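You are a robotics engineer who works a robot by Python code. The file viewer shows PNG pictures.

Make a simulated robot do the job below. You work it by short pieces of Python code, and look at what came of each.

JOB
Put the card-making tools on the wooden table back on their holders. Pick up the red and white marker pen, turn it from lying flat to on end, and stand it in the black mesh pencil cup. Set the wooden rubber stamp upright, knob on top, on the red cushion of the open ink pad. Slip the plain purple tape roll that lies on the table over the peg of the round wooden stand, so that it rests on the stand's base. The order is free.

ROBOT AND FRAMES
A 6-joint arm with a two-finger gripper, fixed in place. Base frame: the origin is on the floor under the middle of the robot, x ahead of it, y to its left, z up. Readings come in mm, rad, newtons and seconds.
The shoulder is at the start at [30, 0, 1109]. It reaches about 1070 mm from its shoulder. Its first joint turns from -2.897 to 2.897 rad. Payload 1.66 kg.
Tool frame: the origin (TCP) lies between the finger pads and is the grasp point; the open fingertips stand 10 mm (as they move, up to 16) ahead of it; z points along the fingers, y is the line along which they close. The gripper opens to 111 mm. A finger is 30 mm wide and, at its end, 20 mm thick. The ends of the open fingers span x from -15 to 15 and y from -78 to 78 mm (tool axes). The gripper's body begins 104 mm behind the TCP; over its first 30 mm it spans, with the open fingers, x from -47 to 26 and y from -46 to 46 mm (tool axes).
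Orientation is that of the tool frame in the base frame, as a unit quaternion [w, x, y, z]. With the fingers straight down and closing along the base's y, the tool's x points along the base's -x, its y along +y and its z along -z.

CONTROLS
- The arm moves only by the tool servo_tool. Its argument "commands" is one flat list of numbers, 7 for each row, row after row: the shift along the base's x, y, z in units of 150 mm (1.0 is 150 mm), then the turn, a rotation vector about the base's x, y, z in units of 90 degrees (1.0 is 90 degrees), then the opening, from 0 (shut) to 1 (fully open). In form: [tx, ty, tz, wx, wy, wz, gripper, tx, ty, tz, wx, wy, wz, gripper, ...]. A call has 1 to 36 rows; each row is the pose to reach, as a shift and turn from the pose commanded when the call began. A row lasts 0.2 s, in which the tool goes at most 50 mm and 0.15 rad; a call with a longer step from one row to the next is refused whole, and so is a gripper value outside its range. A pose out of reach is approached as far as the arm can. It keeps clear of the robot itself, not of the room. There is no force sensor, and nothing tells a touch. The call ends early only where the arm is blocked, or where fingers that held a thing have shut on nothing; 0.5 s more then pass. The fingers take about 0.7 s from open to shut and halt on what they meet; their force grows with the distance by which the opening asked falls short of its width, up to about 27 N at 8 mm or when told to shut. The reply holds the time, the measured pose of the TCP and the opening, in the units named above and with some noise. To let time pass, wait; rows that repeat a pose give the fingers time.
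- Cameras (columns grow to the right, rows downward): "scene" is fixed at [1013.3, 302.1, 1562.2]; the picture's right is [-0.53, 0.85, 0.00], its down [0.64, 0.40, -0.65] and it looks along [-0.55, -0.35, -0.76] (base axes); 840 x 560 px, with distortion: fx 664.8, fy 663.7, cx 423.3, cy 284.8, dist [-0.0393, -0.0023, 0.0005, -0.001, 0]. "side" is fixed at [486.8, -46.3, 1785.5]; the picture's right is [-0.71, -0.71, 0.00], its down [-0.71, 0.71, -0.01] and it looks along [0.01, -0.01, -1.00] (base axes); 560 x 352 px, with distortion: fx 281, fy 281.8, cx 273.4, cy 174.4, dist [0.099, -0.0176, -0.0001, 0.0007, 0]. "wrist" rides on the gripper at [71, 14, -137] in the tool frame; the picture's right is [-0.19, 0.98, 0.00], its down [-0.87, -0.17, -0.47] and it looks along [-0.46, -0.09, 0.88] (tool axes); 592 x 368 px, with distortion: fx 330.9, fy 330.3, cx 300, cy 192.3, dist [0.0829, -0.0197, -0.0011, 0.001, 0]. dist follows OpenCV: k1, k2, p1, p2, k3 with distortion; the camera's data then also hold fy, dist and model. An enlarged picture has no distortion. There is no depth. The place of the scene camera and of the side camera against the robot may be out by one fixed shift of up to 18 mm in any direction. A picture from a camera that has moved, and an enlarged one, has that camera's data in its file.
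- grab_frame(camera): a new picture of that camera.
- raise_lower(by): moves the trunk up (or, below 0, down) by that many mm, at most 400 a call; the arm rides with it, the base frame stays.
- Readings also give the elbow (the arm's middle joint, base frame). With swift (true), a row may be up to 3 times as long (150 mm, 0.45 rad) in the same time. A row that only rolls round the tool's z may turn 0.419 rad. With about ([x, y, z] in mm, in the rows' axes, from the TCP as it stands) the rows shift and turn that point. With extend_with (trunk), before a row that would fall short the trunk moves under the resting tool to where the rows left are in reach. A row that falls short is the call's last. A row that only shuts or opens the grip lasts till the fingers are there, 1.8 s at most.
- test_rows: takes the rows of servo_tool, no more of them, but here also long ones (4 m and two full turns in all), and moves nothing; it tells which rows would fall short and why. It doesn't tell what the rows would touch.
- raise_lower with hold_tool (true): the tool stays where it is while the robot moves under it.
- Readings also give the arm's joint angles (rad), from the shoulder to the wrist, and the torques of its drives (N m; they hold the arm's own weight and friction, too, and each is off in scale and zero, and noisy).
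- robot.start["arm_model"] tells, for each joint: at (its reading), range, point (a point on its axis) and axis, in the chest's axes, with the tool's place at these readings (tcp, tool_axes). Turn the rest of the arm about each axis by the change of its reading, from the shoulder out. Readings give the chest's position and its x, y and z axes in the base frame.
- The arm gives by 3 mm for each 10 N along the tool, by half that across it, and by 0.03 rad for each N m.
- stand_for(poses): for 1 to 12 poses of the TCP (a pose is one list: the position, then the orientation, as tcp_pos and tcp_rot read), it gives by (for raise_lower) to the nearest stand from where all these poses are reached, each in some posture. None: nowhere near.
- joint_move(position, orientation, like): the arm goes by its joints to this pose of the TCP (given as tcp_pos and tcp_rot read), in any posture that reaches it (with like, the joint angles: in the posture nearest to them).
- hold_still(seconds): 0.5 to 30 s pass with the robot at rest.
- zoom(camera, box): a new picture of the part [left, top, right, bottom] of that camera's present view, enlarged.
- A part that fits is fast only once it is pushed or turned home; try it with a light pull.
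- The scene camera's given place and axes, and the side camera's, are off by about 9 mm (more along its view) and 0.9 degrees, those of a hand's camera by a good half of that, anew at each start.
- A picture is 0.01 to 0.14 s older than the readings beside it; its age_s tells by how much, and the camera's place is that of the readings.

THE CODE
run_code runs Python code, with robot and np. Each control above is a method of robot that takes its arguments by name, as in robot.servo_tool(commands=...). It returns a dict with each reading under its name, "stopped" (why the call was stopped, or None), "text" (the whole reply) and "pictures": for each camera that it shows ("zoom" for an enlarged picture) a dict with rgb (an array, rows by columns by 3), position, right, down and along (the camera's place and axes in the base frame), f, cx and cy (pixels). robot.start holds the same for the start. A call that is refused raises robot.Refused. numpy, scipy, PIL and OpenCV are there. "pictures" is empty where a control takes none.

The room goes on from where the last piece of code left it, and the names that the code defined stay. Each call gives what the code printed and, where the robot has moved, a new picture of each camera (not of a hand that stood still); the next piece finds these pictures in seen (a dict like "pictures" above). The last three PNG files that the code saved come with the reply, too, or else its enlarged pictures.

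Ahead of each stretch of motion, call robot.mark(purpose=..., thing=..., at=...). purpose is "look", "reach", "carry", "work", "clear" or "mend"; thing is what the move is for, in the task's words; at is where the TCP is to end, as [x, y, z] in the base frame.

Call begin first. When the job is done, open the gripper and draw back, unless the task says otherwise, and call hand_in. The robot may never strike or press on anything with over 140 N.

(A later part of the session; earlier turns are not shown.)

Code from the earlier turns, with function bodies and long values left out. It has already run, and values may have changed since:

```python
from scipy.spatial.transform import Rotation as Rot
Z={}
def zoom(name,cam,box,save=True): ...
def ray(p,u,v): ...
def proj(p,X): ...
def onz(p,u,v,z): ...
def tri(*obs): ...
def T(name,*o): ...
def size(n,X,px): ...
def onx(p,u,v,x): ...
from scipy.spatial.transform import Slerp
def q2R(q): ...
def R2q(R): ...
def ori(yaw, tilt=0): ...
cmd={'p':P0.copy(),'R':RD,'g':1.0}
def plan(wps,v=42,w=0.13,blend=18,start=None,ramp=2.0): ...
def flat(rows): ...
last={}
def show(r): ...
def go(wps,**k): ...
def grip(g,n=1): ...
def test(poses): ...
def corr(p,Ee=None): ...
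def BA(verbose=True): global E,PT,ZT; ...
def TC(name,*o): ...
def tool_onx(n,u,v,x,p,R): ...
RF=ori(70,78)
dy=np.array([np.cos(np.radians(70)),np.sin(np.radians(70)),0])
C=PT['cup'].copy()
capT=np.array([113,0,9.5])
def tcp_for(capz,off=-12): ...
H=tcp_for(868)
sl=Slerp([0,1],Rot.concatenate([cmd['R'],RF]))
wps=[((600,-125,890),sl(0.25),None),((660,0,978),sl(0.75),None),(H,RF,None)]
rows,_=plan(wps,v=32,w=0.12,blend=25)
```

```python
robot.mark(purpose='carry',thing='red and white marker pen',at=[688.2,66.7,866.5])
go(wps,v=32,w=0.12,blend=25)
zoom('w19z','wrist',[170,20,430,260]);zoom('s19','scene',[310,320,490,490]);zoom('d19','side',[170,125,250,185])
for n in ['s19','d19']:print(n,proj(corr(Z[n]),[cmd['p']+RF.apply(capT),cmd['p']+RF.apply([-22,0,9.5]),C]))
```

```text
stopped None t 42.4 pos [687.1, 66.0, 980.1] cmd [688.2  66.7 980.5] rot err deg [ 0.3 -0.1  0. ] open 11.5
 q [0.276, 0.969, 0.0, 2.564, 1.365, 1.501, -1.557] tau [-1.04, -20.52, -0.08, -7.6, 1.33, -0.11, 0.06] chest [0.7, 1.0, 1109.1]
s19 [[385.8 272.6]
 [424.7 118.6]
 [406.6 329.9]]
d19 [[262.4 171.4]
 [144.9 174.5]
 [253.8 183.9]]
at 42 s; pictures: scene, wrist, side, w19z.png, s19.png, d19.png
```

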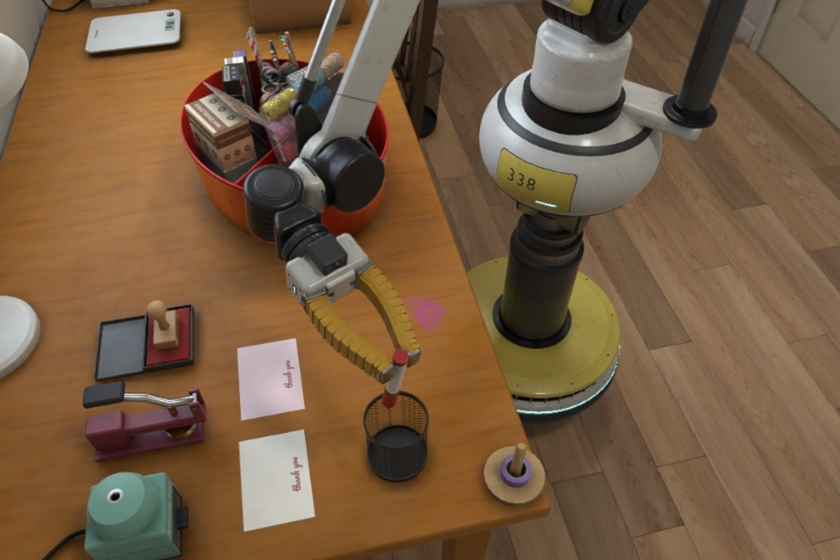

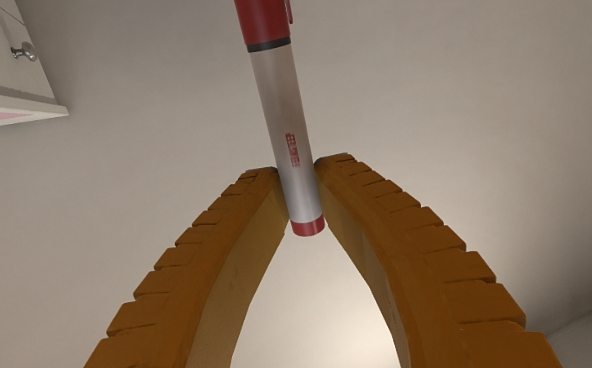

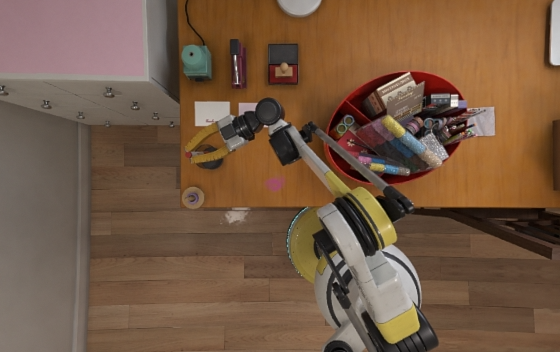

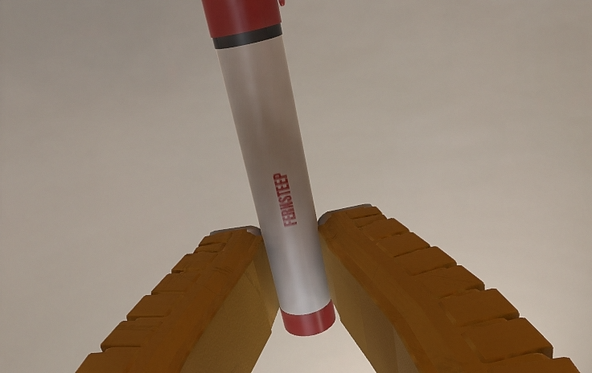

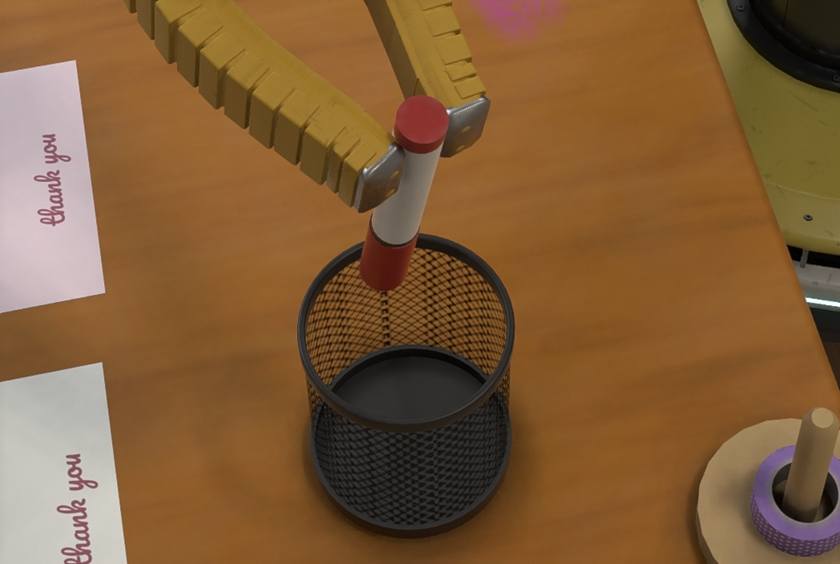

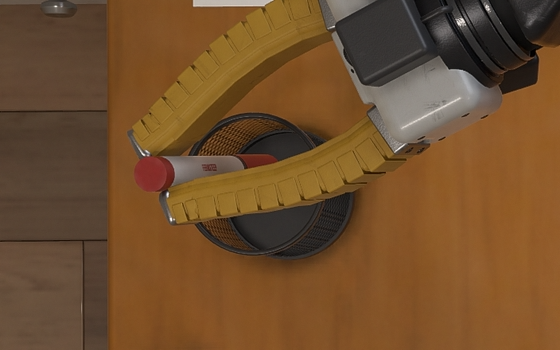

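```python
t=TC('tail',('s19',422,119),('d19',151,174));print(cmd['p']+RF.apply([-22,0,9.5]))
go([((689,68.5,868),None,None)],v=18)
zoom('w20z','wrist',[100,0,500,300]);zoom('s20','scene',[310,340,470,490]);zoom('d20','side',[170,125,250,185])
```

```text
tail [691.9  78.  997.1] [0.0, 0.0] az 6.7 r 666.0
[ 692.9   79.7 1000. ]
stopped None t 44.4 pos [690.2, 69.4, 868.5] cmd [689.   68.5 868. ] rot err deg [ 0.3 -0.  -0.1] open 12.0
 q [0.274, 1.232, 0.0, 2.707, 1.365, 1.497, -1.553] tau [-0.48, -20.69, -0.43, -5.68, 0.36, 0.06, 0.01] chest [0.4, 1.1, 1109.1]
at 44 s; pictures: scene, wrist, side, w20z.png, s20.png, d20.png
```

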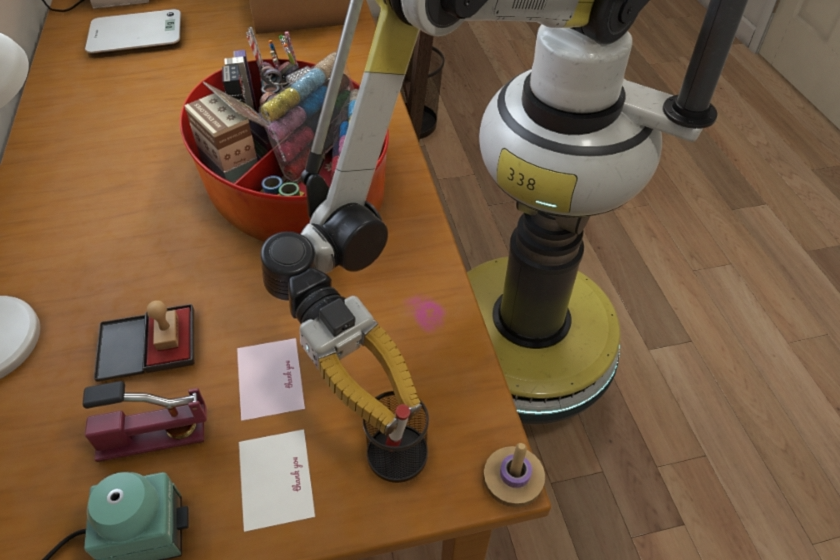

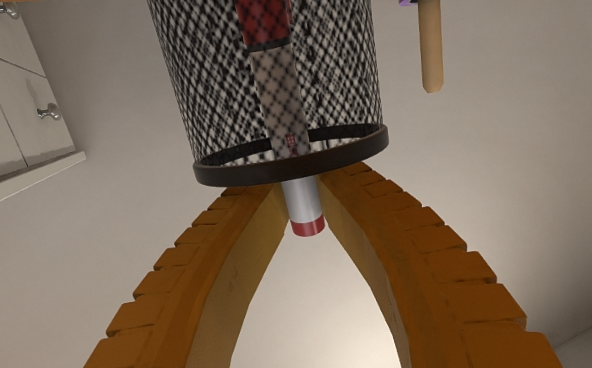

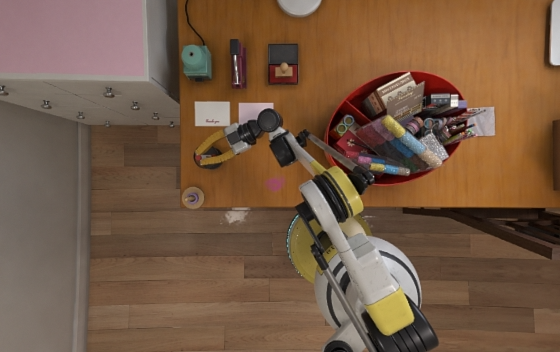

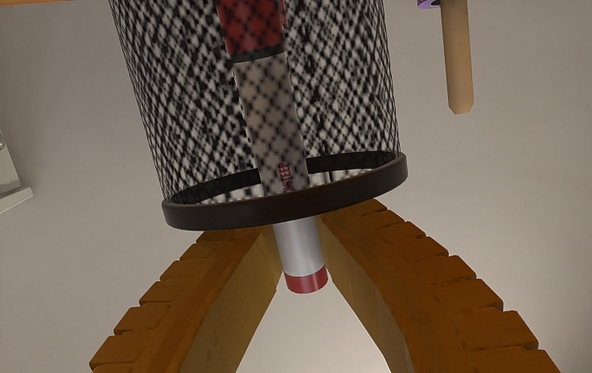

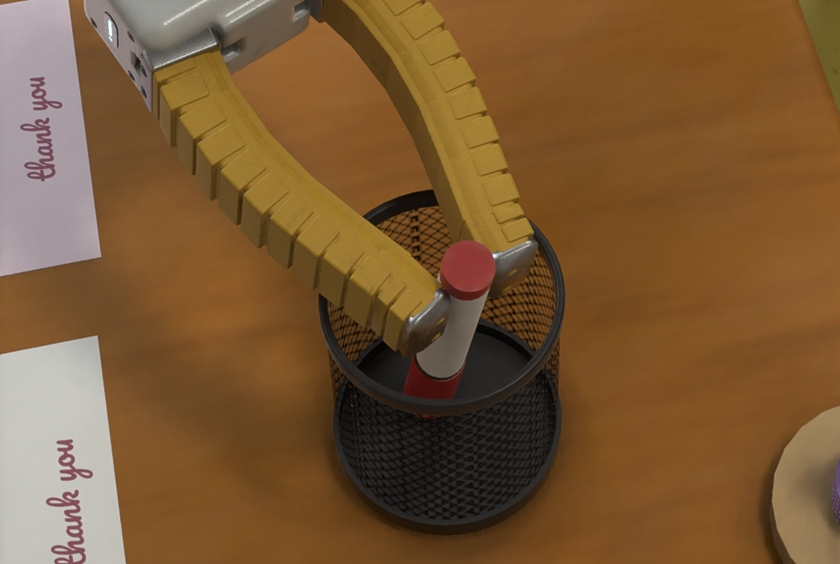

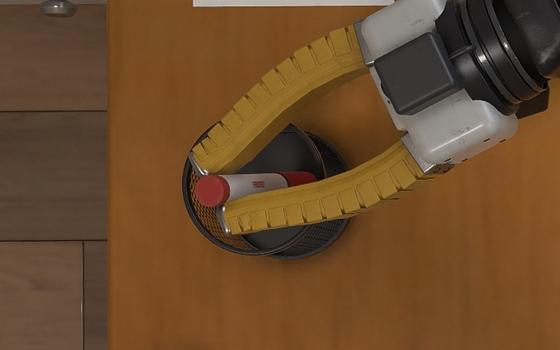

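```python
TC('tail',('s20',468,265),('d20',210,192))
B=cmd['p']-70*dy+[0,0,110]
robot.mark(purpose='clear',thing='red and white marker pen',at=[float(x) for x in B])
grip(0.42)
go([(cmd['p']-12*dy+[0,0,45],None,0.6),(B,None,1.0)],v=28,blend=14)
zoom('s21','scene',[340,370,570,520]);zoom('d21','side',[170,125,270,215]);zoom('s21b','scene',[80,275,230,395])
```

```text
tail [692.2  79.4 885.1] [0.4, 0.4] az 6.8 r 667.0
stopped None t 45.3 pos [690.4, 68.7, 868.4] cmd [689.   68.5 868. ] rot err deg [ 0.3 -0.1  0.1] open 46.9
 q [0.274, 1.234, 0.0, 2.709, 1.365, 1.497, -1.555] tau [-0.49, -22.11, -0.17, -6.4, 1.33, 0.02, 0.0] chest [0.8, 1.1, 1109.0]
stopped None t 47.1 pos [666.1, 1.8, 976.6] cmd [665.1   2.7 978. ] rot err deg [0.1 0.1 0.1] open 111.0
 q [0.391, 0.974, 0.0, 2.569, 1.363, 1.613, -1.578] tau [-0.33, -20.19, -0.13, -6.94, 1.32, 0.07, 0.0] chest [0.7, 1.0, 1109.0]
at 47 s; pictures: scene, wrist, side, s21.png, d21.png, s21b.png
```

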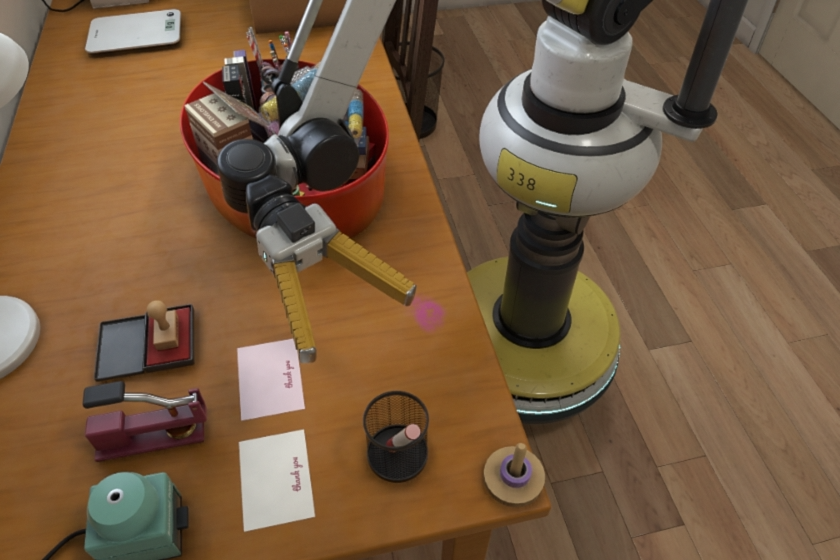

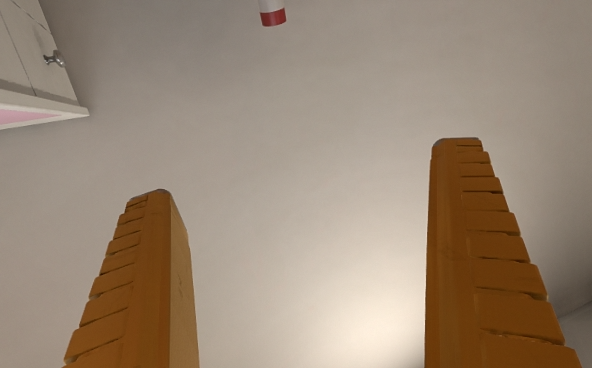

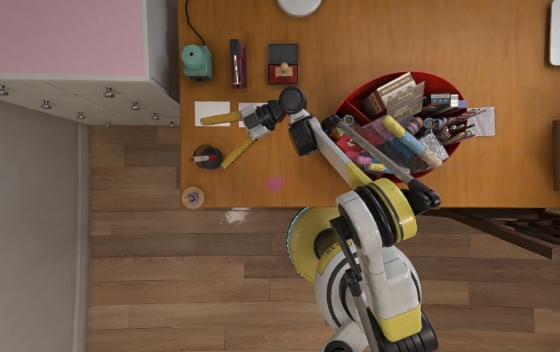

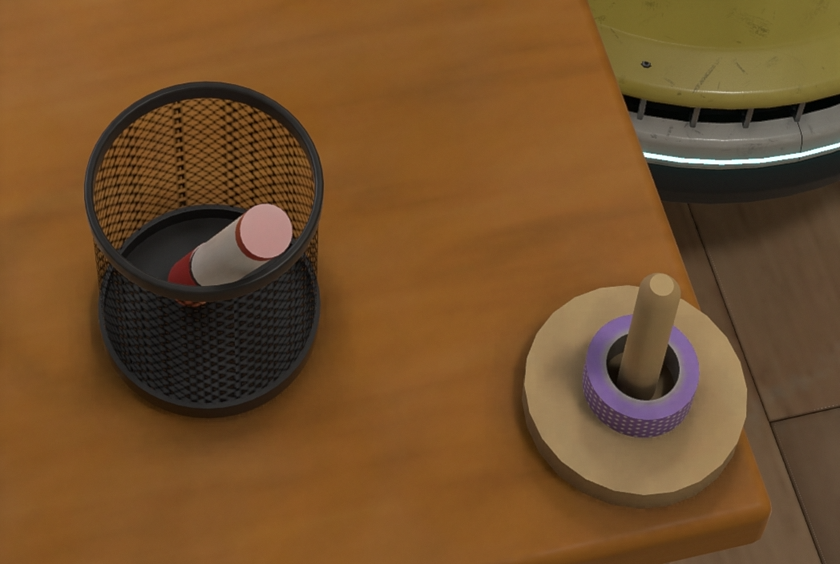

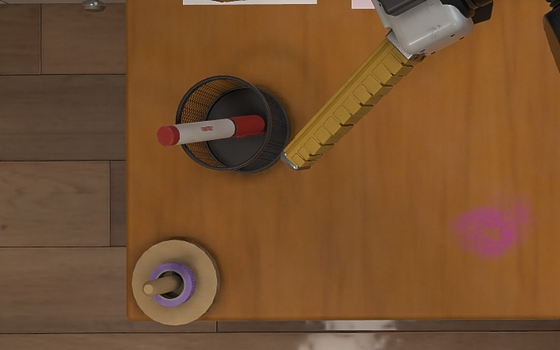

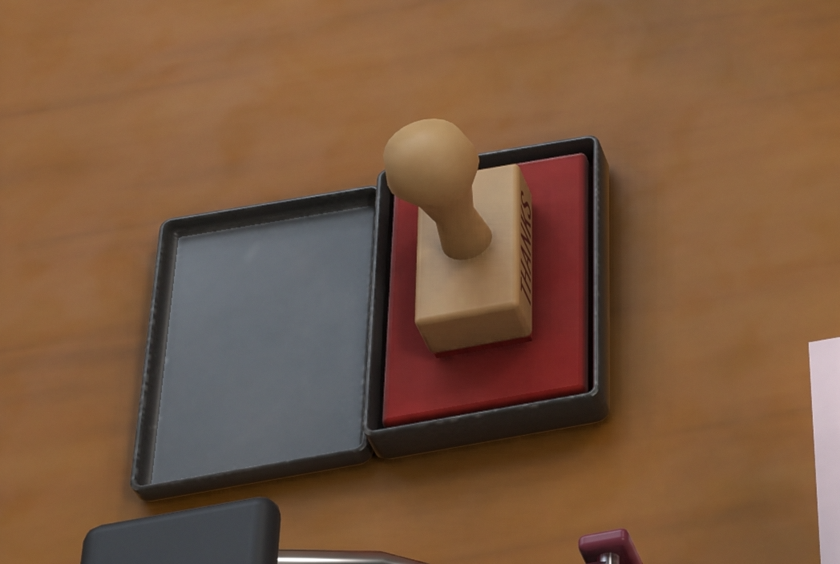

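```python
t=TC('tail',('s21',266,232),('d21',165,135))
o,d=ray(corr(Z['d21']),259,124)
ss=np.linspace(950,1100,1501);X=o+ss[:,None]*d;c=X[np.argmin(abs(np.linalg.norm(X-t,axis=1)-135))]
print('cap',c,'lean',np.degrees(np.arccos((t-c)[2]/135)))
import time;time.sleep(1.5)
zoom('s22','scene',[340,370,570,520])
print(np.abs(Z['s22']['rgb'][190:310,160:300].astype(int)-Z['s21']['rgb'][190:310,160:300]).mean())
```

```text
tail [706.5 102.  878.4] [0.3, 0.3] az 8.6 r 684.0
cap [682.   52.1 755.3] lean 24.28813131369142
0.8245238095238095
at 47 s; pictures: s22.png
```

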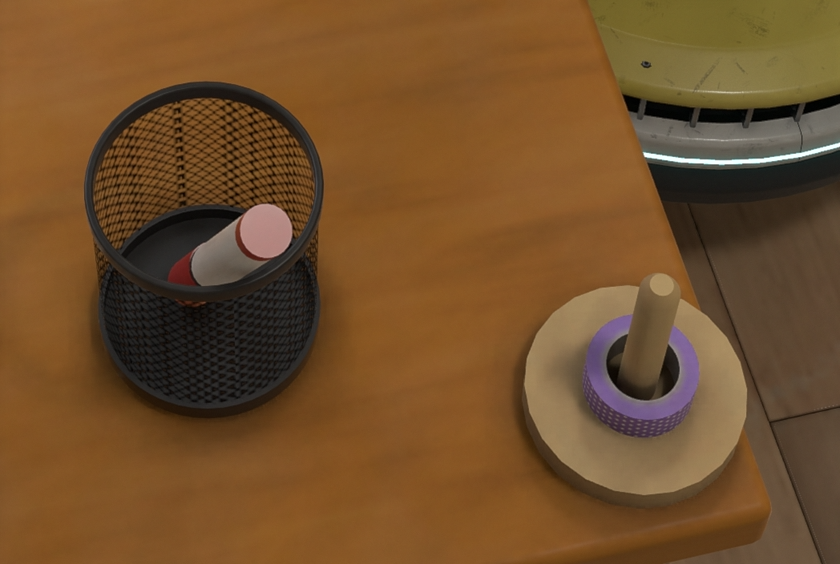

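Request:
hand_in()

```text
Handed in.
```

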